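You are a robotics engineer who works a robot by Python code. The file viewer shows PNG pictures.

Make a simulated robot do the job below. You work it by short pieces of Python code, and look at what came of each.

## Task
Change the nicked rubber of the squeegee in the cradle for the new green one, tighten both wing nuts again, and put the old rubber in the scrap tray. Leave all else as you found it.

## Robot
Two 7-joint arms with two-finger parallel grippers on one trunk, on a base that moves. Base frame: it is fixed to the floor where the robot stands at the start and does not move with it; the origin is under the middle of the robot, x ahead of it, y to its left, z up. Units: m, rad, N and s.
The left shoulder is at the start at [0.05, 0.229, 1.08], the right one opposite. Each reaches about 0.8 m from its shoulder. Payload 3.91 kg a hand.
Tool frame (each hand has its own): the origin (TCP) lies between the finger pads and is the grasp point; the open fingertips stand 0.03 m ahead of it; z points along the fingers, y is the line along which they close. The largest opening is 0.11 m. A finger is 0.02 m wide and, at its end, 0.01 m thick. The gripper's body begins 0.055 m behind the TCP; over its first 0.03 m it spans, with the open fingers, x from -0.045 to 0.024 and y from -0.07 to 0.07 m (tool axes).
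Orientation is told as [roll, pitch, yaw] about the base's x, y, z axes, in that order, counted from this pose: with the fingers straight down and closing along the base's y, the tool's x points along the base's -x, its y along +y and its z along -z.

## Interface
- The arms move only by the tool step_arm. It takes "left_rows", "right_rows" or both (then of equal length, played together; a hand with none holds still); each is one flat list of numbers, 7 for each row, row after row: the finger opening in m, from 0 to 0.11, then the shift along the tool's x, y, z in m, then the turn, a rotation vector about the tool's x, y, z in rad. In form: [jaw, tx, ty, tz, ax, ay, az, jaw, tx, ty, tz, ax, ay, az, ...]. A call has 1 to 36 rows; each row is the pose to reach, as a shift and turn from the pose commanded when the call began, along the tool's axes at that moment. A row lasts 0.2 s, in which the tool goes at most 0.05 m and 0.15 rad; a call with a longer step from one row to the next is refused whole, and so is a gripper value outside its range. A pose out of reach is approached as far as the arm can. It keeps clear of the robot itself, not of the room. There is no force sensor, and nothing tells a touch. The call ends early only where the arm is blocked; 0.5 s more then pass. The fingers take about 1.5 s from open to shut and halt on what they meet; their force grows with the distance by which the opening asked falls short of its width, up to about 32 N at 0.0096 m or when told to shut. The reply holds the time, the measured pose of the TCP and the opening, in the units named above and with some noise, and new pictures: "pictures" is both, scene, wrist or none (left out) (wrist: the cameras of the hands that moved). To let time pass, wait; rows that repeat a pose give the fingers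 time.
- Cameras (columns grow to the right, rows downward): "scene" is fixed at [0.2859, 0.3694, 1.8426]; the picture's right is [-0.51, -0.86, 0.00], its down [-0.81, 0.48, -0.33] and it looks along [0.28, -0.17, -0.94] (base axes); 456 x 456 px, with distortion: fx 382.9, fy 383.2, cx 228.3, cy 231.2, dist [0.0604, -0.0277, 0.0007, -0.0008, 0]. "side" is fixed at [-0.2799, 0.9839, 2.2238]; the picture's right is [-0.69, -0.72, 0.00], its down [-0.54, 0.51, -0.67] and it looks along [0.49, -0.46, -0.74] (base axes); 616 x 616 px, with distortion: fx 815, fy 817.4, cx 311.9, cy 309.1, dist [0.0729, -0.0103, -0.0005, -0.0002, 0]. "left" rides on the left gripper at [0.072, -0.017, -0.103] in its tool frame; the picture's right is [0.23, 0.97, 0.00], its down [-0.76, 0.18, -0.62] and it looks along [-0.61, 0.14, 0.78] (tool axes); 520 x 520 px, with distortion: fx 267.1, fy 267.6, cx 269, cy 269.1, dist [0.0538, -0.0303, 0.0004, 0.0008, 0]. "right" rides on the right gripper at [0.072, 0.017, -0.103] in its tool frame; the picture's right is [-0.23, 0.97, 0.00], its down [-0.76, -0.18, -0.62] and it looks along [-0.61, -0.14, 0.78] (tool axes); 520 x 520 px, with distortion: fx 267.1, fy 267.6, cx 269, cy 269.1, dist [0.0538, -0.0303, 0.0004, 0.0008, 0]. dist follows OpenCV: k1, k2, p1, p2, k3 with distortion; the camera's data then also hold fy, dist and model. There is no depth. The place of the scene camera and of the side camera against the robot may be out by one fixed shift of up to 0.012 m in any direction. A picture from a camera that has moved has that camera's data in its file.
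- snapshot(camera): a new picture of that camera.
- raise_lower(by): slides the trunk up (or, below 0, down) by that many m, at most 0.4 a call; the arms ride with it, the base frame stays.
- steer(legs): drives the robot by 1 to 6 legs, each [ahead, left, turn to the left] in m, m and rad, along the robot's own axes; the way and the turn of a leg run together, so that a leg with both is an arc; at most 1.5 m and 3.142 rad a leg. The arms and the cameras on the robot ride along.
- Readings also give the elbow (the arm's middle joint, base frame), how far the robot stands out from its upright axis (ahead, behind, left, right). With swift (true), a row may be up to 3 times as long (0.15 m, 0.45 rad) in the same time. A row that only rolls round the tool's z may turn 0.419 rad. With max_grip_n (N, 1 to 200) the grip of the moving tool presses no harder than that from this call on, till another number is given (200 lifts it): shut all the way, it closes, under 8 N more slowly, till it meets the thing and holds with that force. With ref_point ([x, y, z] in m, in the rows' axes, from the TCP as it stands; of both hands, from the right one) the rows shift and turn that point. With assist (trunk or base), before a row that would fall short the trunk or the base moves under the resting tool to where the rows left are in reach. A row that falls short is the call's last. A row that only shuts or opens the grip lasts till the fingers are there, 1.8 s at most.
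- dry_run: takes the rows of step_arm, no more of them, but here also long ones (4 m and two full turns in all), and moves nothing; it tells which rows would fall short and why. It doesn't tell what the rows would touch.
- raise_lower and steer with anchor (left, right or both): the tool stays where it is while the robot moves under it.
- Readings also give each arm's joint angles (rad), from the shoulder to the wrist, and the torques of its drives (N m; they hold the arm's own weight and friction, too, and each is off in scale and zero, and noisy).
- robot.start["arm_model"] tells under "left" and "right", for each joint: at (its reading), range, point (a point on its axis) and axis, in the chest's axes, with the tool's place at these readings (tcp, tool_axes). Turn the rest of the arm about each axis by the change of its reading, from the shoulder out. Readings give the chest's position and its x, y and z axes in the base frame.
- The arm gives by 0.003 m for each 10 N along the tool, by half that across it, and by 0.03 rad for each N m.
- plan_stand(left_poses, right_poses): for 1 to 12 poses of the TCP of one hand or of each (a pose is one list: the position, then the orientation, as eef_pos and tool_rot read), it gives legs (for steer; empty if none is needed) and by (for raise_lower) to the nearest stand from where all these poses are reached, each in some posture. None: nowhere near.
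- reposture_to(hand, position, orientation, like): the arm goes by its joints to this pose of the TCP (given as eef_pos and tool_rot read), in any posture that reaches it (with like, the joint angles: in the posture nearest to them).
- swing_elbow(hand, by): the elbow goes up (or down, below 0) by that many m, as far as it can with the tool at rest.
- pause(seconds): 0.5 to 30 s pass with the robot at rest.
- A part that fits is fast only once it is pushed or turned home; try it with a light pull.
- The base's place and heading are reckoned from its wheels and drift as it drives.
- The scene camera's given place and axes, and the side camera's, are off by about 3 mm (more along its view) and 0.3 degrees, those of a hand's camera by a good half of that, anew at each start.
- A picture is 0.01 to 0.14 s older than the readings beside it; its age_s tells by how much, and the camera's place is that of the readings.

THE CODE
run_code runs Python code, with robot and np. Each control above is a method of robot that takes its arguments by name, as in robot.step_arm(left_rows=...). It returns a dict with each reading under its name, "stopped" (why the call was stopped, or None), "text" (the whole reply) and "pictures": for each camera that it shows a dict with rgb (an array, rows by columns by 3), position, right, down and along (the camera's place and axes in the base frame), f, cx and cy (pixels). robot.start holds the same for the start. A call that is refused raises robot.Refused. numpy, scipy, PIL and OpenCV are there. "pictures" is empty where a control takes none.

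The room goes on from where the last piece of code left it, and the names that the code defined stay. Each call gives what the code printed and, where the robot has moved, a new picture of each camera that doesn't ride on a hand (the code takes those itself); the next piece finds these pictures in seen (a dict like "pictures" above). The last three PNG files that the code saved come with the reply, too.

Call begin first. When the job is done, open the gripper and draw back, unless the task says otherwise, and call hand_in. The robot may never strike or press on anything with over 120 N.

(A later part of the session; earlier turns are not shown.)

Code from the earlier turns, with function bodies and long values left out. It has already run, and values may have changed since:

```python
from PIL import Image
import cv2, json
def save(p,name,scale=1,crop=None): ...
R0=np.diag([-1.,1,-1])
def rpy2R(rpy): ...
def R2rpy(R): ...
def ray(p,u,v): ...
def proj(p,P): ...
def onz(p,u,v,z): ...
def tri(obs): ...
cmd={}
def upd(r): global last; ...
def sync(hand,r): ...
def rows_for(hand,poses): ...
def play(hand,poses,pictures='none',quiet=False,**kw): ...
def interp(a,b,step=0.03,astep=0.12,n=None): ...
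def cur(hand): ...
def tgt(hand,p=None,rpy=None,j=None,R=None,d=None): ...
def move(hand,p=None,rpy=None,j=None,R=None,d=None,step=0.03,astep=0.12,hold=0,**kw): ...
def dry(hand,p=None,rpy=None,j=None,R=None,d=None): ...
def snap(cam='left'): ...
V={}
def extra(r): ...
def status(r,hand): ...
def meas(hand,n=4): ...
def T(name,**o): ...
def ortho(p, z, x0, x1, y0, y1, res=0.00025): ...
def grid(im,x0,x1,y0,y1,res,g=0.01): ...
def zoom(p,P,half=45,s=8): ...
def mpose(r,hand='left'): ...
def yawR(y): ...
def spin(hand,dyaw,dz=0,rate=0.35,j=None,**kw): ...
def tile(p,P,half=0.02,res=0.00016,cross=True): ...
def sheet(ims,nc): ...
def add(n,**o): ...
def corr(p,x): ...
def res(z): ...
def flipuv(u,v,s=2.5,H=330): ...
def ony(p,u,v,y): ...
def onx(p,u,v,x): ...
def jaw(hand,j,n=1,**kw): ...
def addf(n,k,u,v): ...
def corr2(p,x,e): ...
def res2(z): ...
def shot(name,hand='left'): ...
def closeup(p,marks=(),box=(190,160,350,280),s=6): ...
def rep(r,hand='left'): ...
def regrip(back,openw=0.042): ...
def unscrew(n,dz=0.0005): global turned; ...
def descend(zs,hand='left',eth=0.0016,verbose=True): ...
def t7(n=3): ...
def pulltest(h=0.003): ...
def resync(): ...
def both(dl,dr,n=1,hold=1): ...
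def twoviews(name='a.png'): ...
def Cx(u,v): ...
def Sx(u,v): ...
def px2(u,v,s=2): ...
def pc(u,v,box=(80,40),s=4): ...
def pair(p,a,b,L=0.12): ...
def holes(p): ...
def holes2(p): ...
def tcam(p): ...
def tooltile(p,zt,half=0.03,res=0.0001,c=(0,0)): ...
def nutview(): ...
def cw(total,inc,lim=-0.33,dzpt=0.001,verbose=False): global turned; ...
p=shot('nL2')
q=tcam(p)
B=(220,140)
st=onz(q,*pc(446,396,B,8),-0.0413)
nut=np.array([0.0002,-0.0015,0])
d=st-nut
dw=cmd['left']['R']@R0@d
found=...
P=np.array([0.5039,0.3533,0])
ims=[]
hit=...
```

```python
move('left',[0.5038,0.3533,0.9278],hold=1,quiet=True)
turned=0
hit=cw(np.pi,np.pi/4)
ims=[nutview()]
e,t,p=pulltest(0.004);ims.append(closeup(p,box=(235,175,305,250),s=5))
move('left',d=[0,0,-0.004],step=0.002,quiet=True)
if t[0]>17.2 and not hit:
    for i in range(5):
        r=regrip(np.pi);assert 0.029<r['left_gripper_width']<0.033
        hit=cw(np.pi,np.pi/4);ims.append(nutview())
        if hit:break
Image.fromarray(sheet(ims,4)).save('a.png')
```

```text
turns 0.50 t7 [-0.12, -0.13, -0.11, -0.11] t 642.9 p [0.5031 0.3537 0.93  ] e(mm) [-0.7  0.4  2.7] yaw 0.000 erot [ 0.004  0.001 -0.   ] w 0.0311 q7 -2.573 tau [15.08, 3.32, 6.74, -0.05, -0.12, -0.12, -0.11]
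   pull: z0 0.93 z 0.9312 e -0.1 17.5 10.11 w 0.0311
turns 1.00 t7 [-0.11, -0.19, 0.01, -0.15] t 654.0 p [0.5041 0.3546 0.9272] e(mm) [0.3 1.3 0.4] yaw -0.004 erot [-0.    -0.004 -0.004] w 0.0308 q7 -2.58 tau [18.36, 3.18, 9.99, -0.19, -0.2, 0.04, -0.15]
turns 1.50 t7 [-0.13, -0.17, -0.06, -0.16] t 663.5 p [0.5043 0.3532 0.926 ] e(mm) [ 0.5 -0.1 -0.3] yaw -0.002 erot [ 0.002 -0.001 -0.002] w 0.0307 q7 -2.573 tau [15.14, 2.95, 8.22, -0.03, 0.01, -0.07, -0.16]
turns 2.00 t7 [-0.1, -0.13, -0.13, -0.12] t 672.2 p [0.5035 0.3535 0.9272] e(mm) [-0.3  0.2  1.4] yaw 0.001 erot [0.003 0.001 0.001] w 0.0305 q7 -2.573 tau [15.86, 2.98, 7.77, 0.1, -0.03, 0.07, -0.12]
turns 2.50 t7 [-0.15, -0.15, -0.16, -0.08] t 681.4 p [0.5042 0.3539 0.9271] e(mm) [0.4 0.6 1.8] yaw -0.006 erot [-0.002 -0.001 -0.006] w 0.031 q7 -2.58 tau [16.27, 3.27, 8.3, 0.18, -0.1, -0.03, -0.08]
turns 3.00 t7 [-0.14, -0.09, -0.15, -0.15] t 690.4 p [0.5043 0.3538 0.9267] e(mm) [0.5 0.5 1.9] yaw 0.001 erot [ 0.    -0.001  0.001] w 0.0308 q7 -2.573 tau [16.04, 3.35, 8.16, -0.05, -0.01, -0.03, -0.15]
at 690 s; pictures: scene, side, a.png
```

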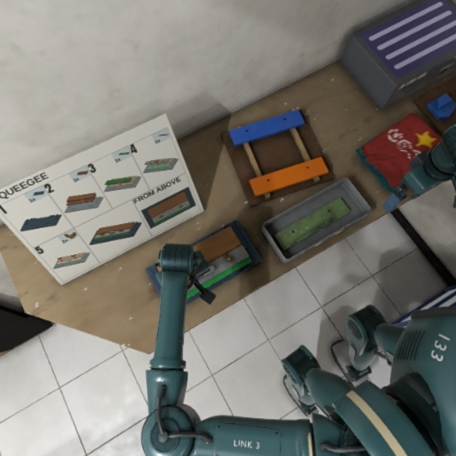

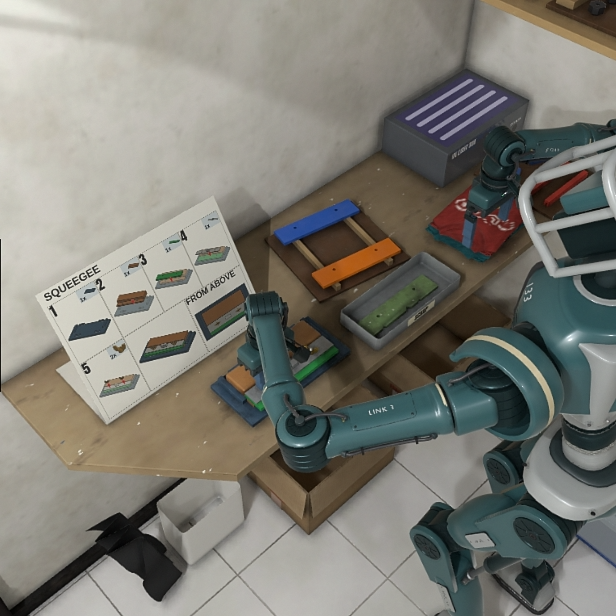

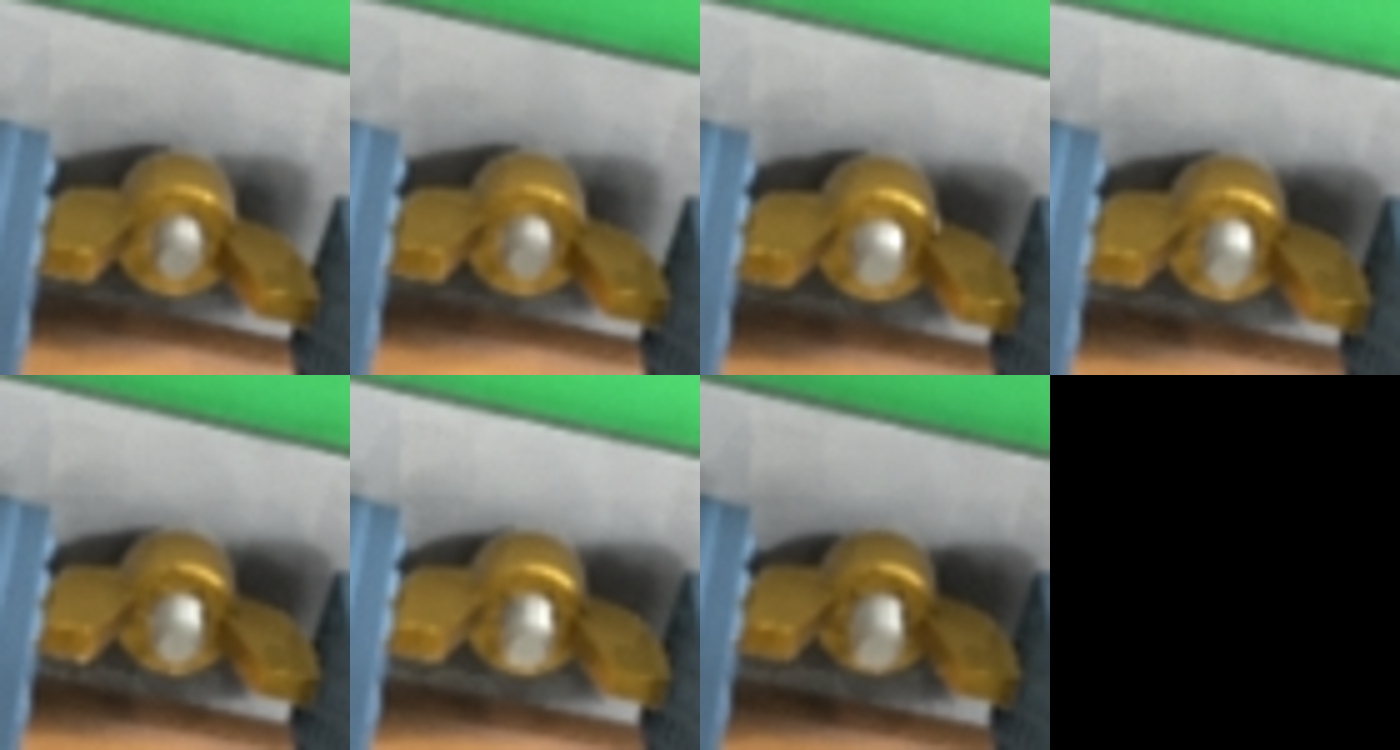

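```python
ims=[]
for i in range(3):
    r=regrip(np.pi);assert 0.029<r['left_gripper_width']<0.033
    hit=cw(np.pi if i<2 else 5*np.pi/16,np.pi/16,lim=-0.42,dzpt=0.0004);ims.append(nutview())
    if hit:break
ims.append(closeup(V['refR'],box=(235,175,305,250),s=5))
Image.fromarray(sheet(ims,4)).save('a.png')
```

```text
turns 3.50 t7 [-0.18, -0.13, -0.11, -0.15, -0.14, -0.14, -0.17, -0.08, -0.13, -0.13, -0.08, -0.13, -0.17, -0.18, -0.13, -0.16] t 704.4 p [0.5036 0.3536 0.9259] e(mm) [-0.2  0.3  1.3] yaw -0.001 erot [ 0.002  0.004 -0.001] w 0.0312 q7 -2.574 tau [17.54, 2.97, 9.92, 0.12, 0.1, -0.34, -0.16]
turns 4.00 t7 [-0.15, -0.13, -0.13, -0.15, -0.19, -0.13, -0.13, -0.13, -0.12, -0.13, -0.11, -0.17, -0.26, -0.24, -0.28, -0.32] t 718.7 p [0.5031 0.3535 0.9261] e(mm) [-0.7  0.2  1.7] yaw 0.000 erot [-0.001  0.     0.   ] w 0.0309 q7 -2.574 tau [16.02, 2.92, 7.82, -0.21, -0.03, -0.01, -0.32]
turns 4.16 t7 [-0.26, -0.25, -0.27, -0.31, -0.31] t 725.6 p [0.5043 0.3547 0.9268] e(mm) [0.5 1.4 2.5] yaw 2.162 erot [-0.     0.004  0.002] w 0.0308 q7 -0.415 tau [15.37, 2.42, 7.74, 0.82, 0.35, -0.08, -0.31]
at 726 s; pictures: scene, side, a.png
```

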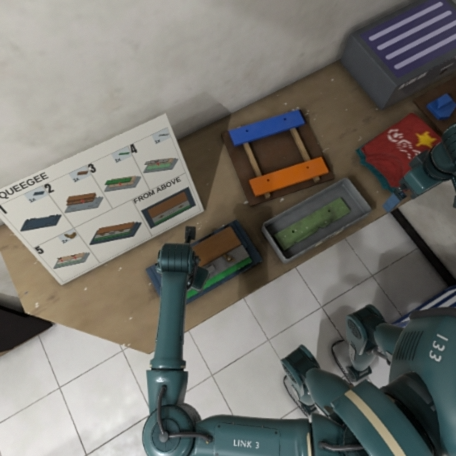

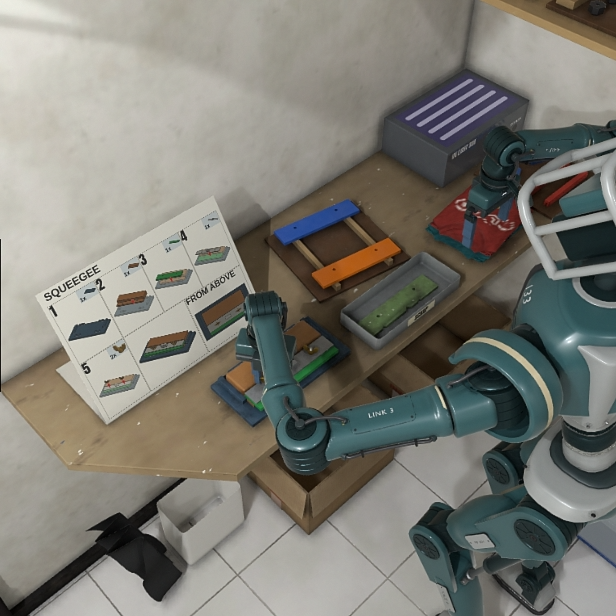

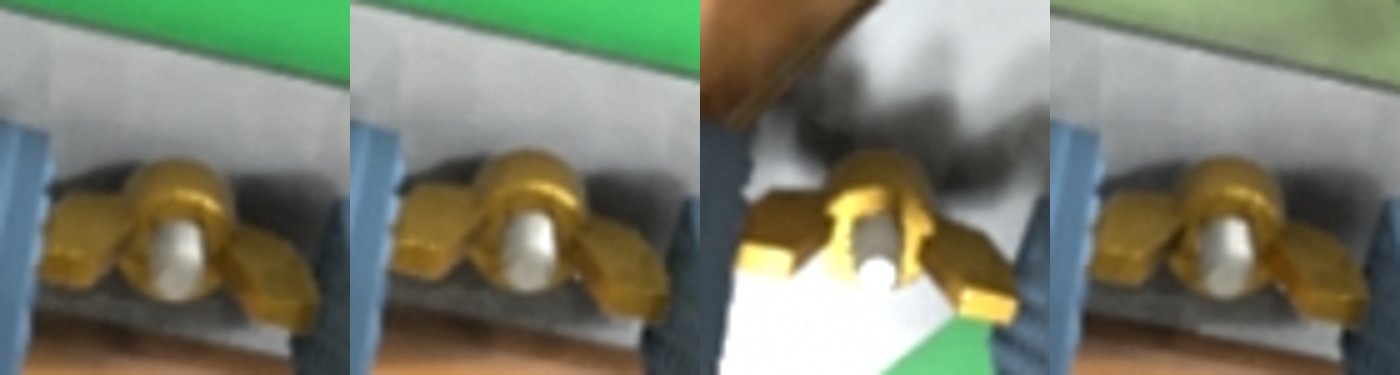

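```python
hit=cw(0.08,0.02,lim=-0.50,dzpt=0)
hit=cw(0.36,0.06,lim=-0.45,dzpt=0)
hit=cw(0.08,0.02,lim=-0.50,dzpt=0)
Image.fromarray(np.hstack([tooltile(shot('x'),0.0175),tooltile(V['refR'],0.0175)])).save('a.png')
```

```text
turns 4.17 t7 [-0.4, -0.32, -0.4, -0.37] t 727.3 p [0.5043 0.3547 0.9267] e(mm) [0.5 1.4 2.4] yaw 2.086 erot [0.001 0.004 0.006] w 0.0308 q7 -0.492 tau [15.41, 1.89, 7.69, 0.71, 0.4, -0.04, -0.37]
turns 4.23 t7 [-0.35, -0.35, -0.34, -0.37, -0.38, -0.35] t 730.5 p [0.5044 0.3547 0.9267] e(mm) [0.6 1.4 2.4] yaw 1.724 erot [0.001 0.005 0.004] w 0.0308 q7 -0.853 tau [16.17, 3.22, 7.99, -0.03, -0.1, -0.05, -0.35]
turns 4.24 t7 [-0.39, -0.39, -0.38, -0.41] t 732.2 p [0.5045 0.3547 0.9267] e(mm) [0.7 1.4 2.4] yaw 1.647 erot [0.003 0.004 0.007] w 0.0308 q7 -0.932 tau [16.32, 3.07, 8.07, 0.05, -0.04, -0.08, -0.41]
at 732 s; pictures: scene, side, a.png
```

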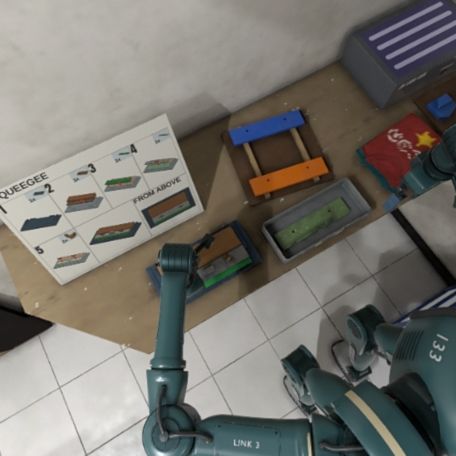

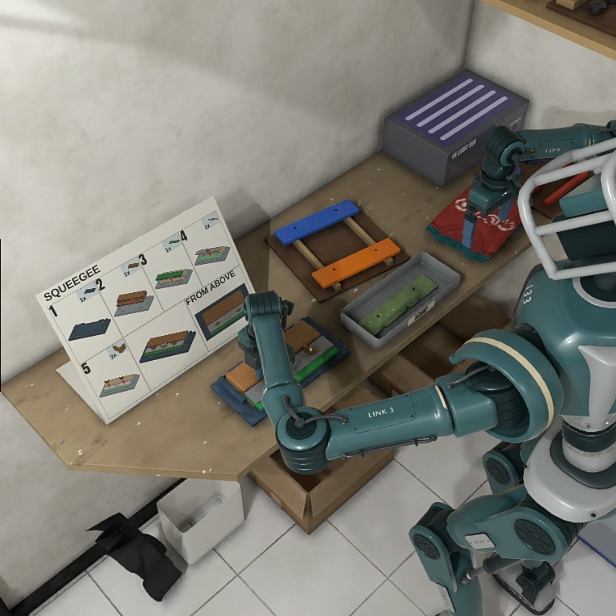

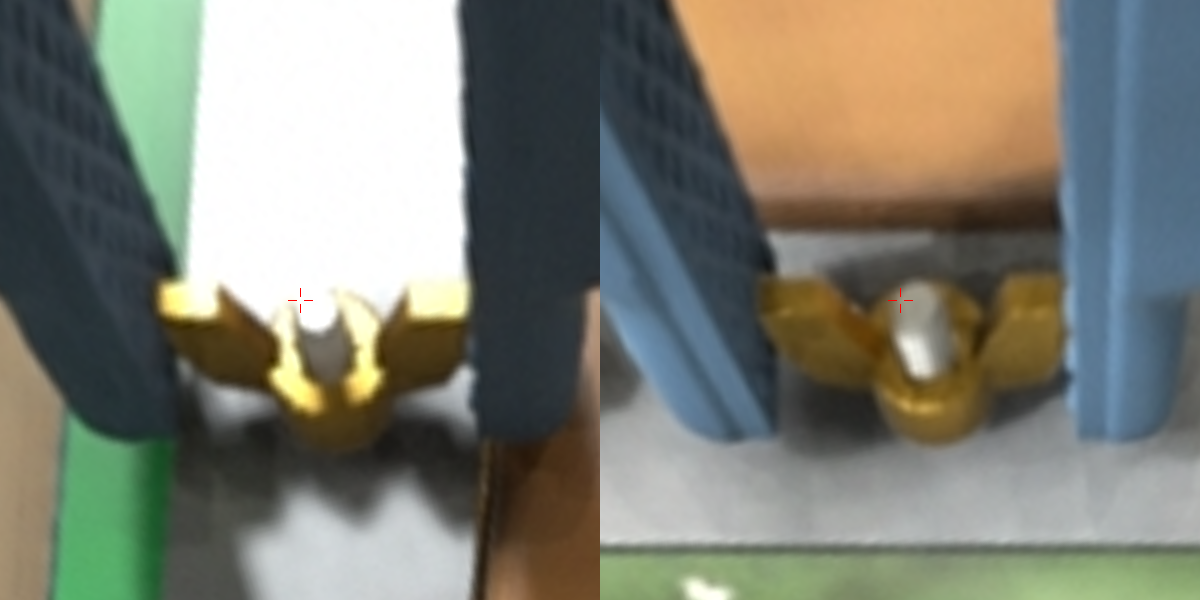

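```python
jaw('left',0.045,quiet=True)
move('left',d=[0,0,0.04],step=0.012,quiet=True)
move('left',[0.5039,0.2333,0.965],[0,0,2.122],quiet=True)
move('left',[0.5039,0.2333,0.9252],step=0.008,hold=2)
a=tooltile(shot('x'),0.0175)
r=jaw('left',0.0,quiet=True);rep(r)
turned=4.163*2*np.pi
if 0.029<r['left_gripper_width']<0.033:
    hit=cw(0.08,0.02,lim=-0.50,dzpt=0)
    if not hit: hit=cw(0.30,0.06,lim=-0.46,dzpt=0)
    if not hit: hit=cw(0.08,0.02,lim=-0.50,dzpt=0)
Image.fromarray(np.hstack([a,tooltile(shot('x'),0.0175)])).save('a.png')
```

```text
t 736.9 left pos [0.5032 0.2345 0.9268] rot [-0.001  0.002  2.118] w 0.0448 err [-0.0007  0.0012  0.0016] stopped None ["left joints allow a turn about the tool's z of: [2.793, -3.142]"]
   q [1.246, 0.792, -1.33, 1.682, -1.796, 1.599, -0.162] tau [17.17, 2.02, 8.46, 0.3, -0.05, 0.02, -0.03]
t 737.7 p [0.5032 0.2345 0.9269] e(mm) [-0.7  1.2  1.7] yaw 2.118 erot [-0.001 -0.002 -0.004] w 0.0307 q7 -0.162 tau [17.07, 2.17, 8.23, 0.2, -0.02, -0.07, -0.08]
turns 4.18 t7 [-0.34, -0.31, -0.31, -0.19] t 740.1 p [0.5033 0.2345 0.927 ] e(mm) [-0.6  1.2  1.8] yaw 2.045 erot [-0.001 -0.003  0.003] w 0.0307 q7 -0.237 tau [20.27, 2.7, 10.26, 0.85, 0.0, 0.11, -0.19]
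turns 4.22 t7 [-0.34, -0.33, -0.34, -0.38, -0.38] t 742.6 p [0.503  0.2347 0.9269] e(mm) [-0.9  1.4  1.7] yaw 1.752 erot [0.    0.004 0.01 ] w 0.0307 q7 -0.531 tau [19.27, 2.14, 9.62, 0.58, -0.14, -0.12, -0.38]
turns 4.24 t7 [-0.39, -0.41, -0.37, -0.38] t 744.3 p [0.5028 0.2344 0.9268] e(mm) [-1.1  1.1  1.6] yaw 1.669 erot [ 0.    -0.002  0.007] w 0.0307 q7 -0.609 tau [19.07, 1.14, 9.05, 1.27, 0.18, -0.26, -0.38]
at 744 s; pictures: scene, side, a.png
```

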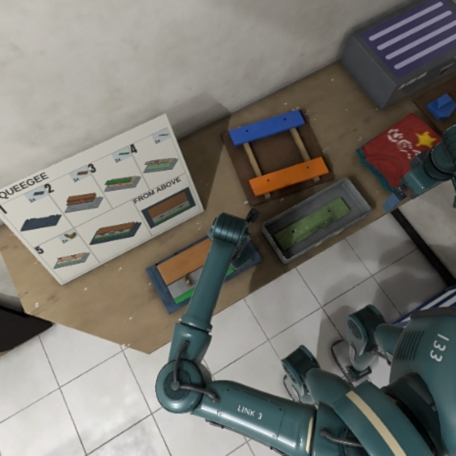

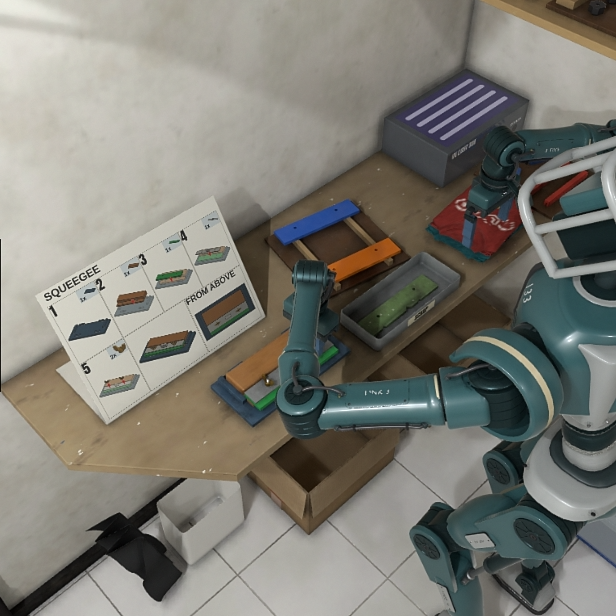

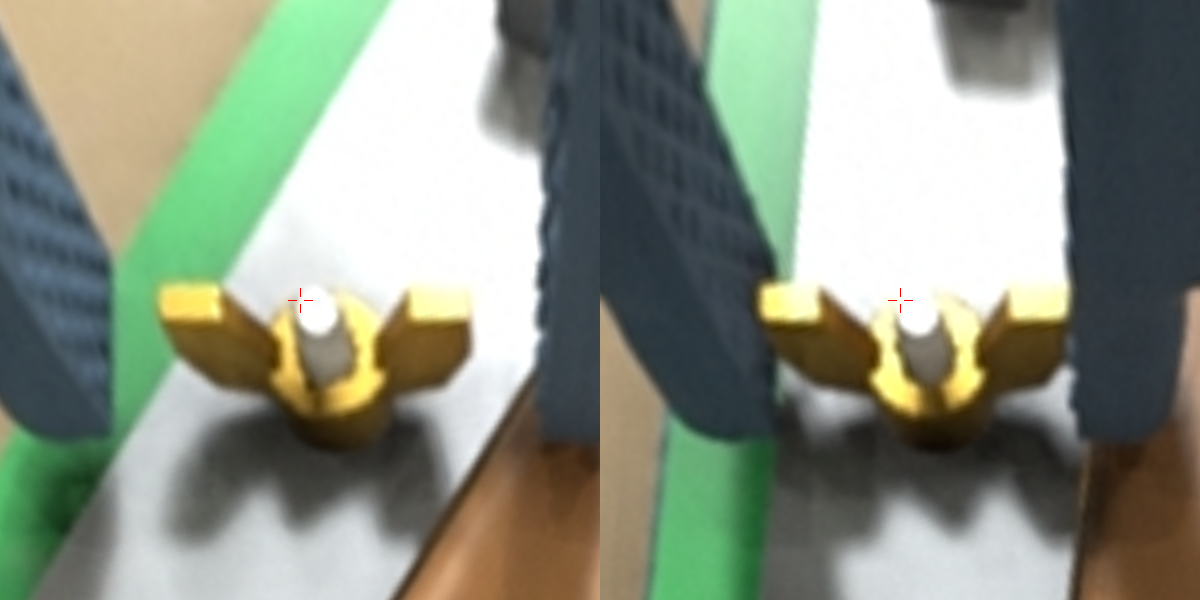

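```python
jaw('left',0.05,quiet=True)
move('left',d=[0,0,0.045],step=0.012,quiet=True)
move('left',[0.52,0.295,0.975],[0,0,0],j=0.11,hold=3,quiet=True)
top=shot('fin_top')
move('left',[0.447,0.30,0.96],[0,-0.8,0],quiet=True)
move('left',[0.447,0.30,0.922],[0,-0.8,0],step=0.012,hold=1);f=shot('fin_front')
move('left',[0.46,0.30,0.98],[0,-0.5,0],quiet=True)
move('left',[0.40,0.50,1.10],[0,0,0.3],hold=1)
Image.fromarray(np.vstack([closeup(top,box=(0,0,520,330),s=2),closeup(f,box=(0,0,520,330),s=2)[::-1,::-1]])).save('a.png')
r=robot.pause(seconds=3)
s=snap('side');c=snap('scene')
Image.fromarray(np.hstack([closeup(q,box=(30,50,616,480),s=1) for q in (robot.start['pictures']['side'],s)])).resize((1758,645),Image.LANCZOS).save('b.png')
Image.fromarray(np.hstack([closeup(q,box=(100,0,456,340),s=2) for q in (robot.start['pictures']['scene'],c)])).save('c.png')
```

```text
t 753.2 left pos [0.4469 0.3016 0.9244] rot [-0.004 -0.801  0.004] w 0.1097 err [-0.0001  0.0016  0.0024] stopped None ["left joints allow a turn about the tool's z of: [1.222, -5.934]"]
   q [1.002, 1.351, -1.473, 2.335, -2.791, 1.018, -1.78] tau [8.6, 5.04, 6.56, 0.72, -0.65, -0.34, -0.09]
t 756.4 left pos [0.3999 0.502  1.1027] rot [-0.003  0.     0.292] w 0.1097 err [-0.0001  0.002   0.0027] stopped None ["left joints allow a turn about the tool's z of: [0.349, -5.585]"]
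   q [1.466, 1.461, -1.098, 1.695, -1.532, 1.936, -2.613] tau [10.35, 2.51, 7.45, -0.74, -0.1, 0.04, -0.05]
at 759 s; pictures: scene, side, a.png, b.png, c.png
```

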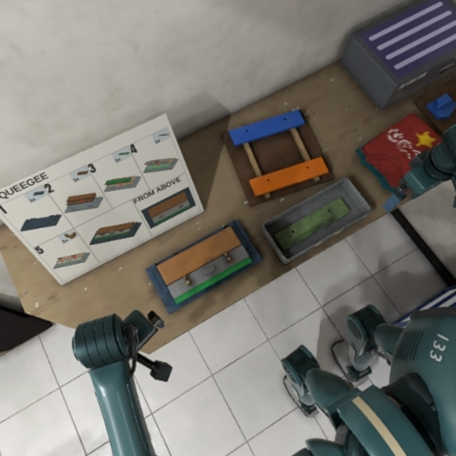

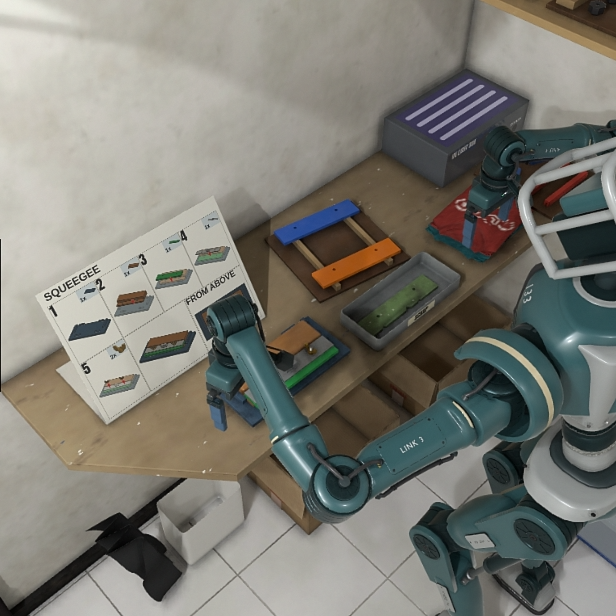

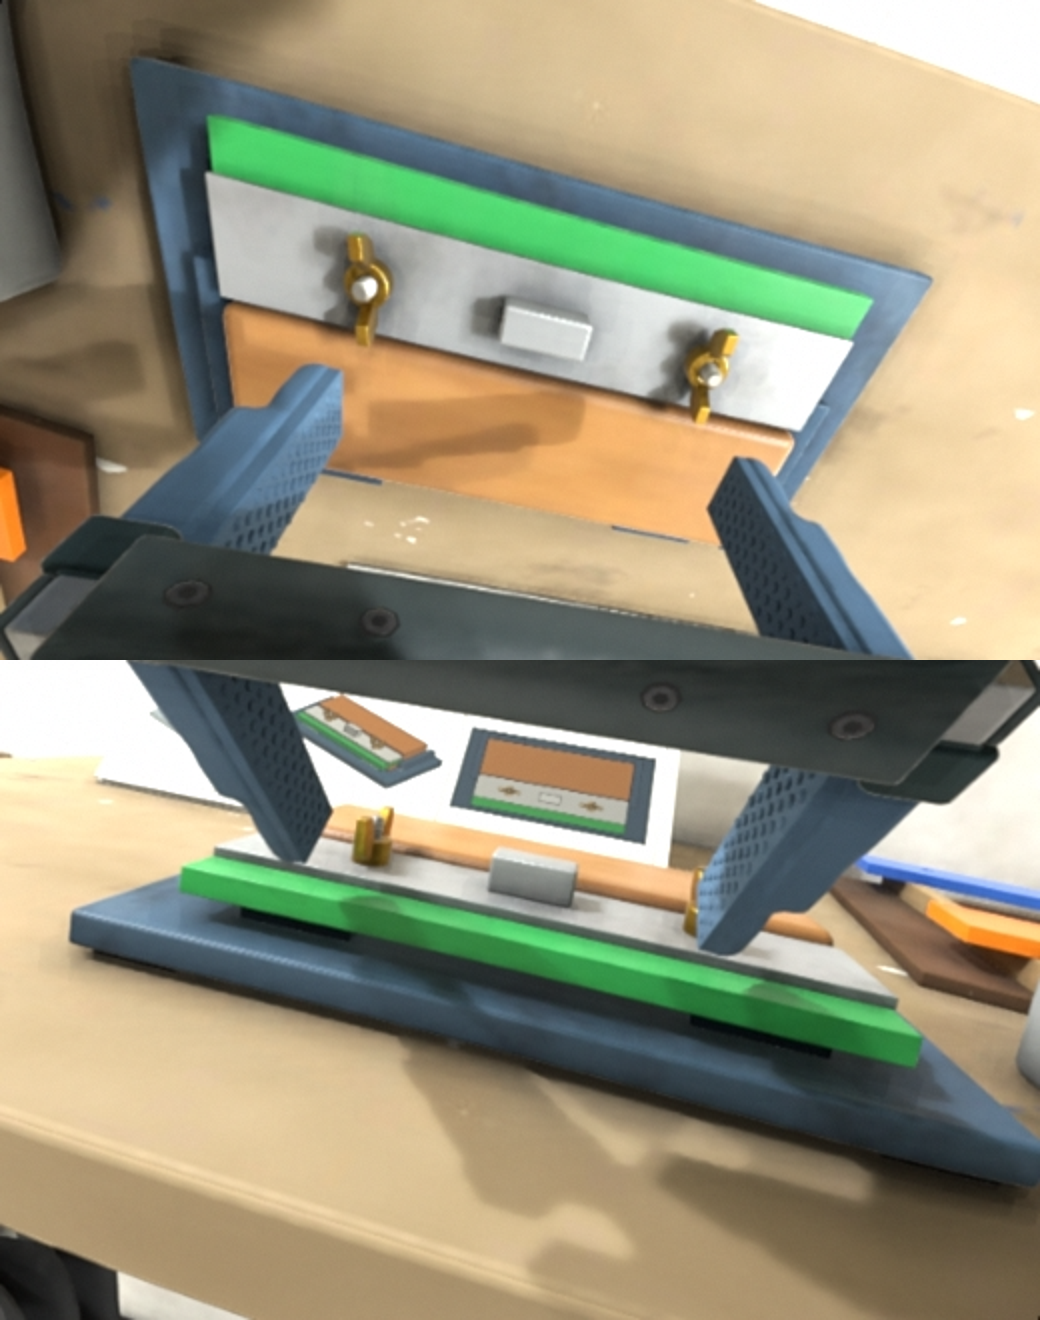

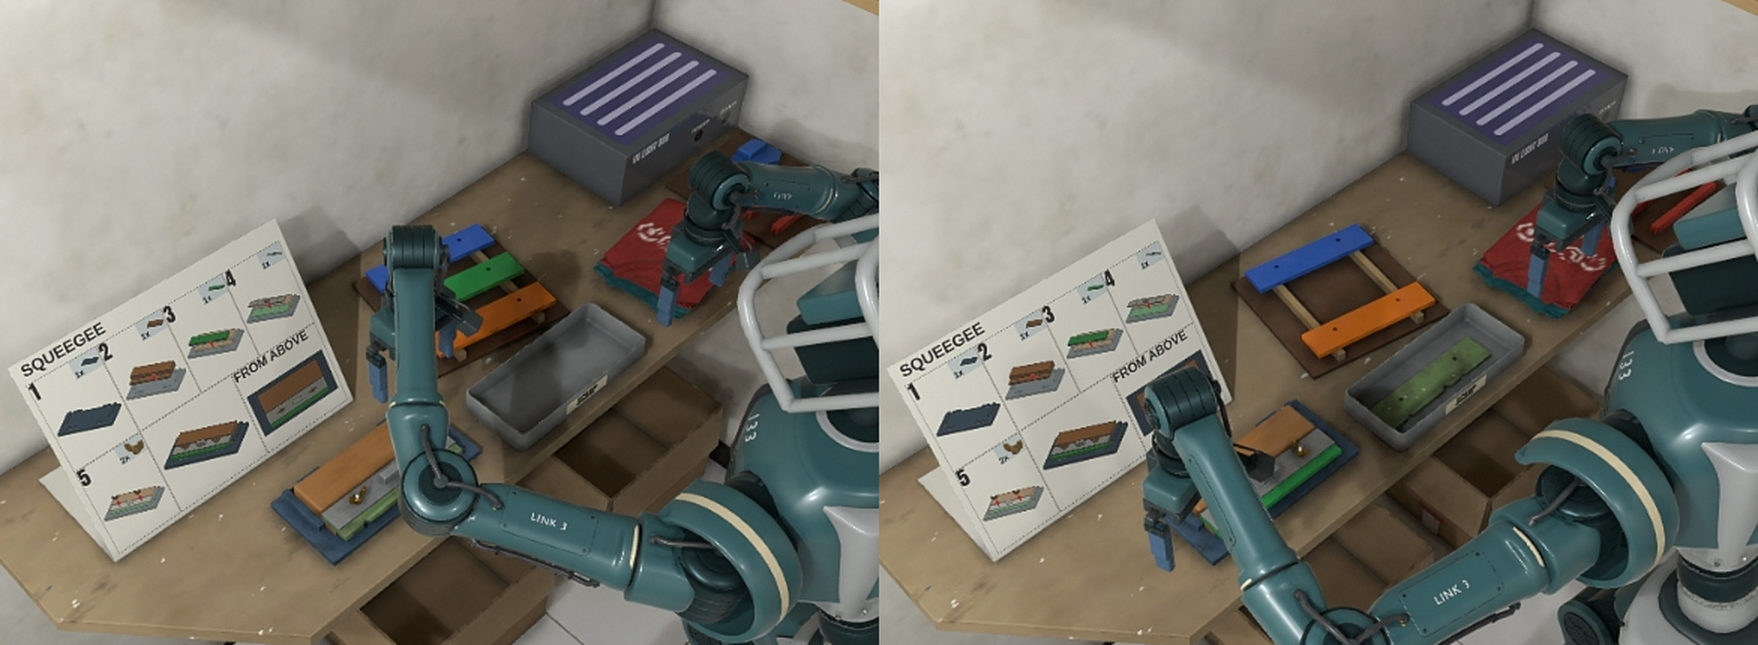

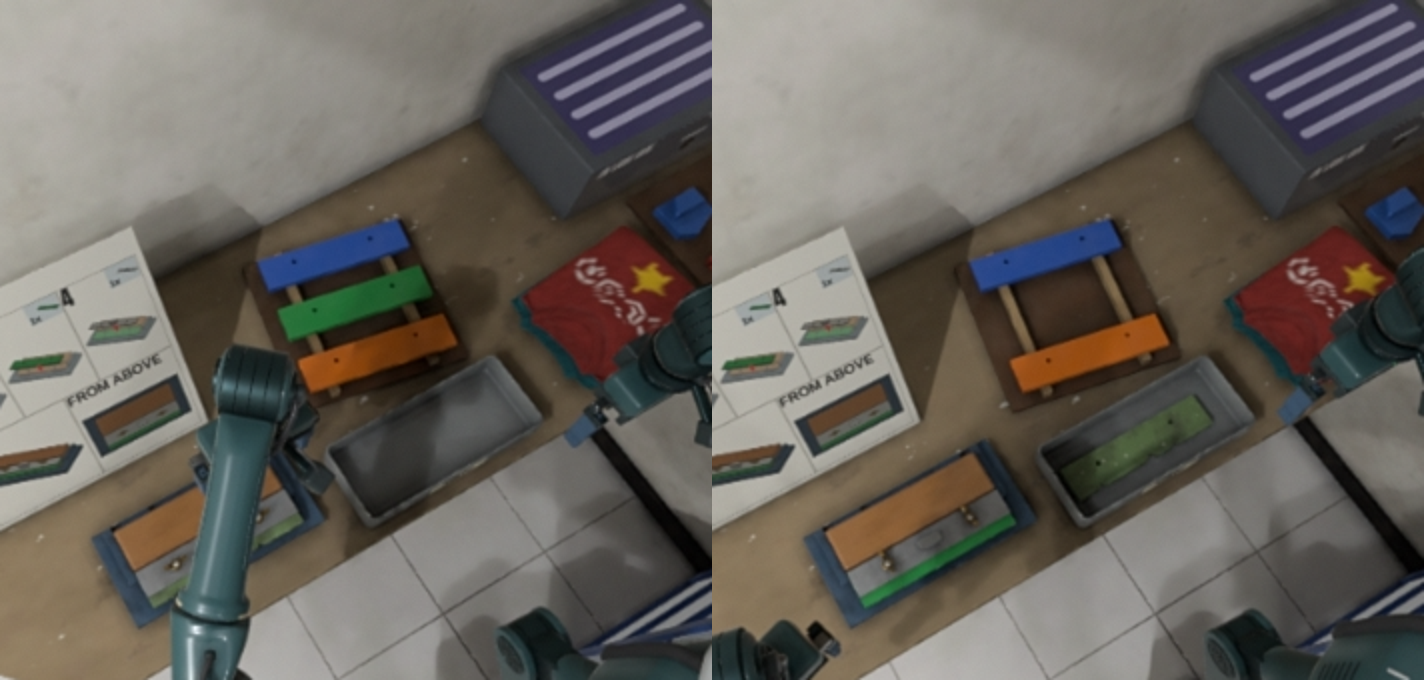

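Request:
hand_in()

```text
Handed in.
```

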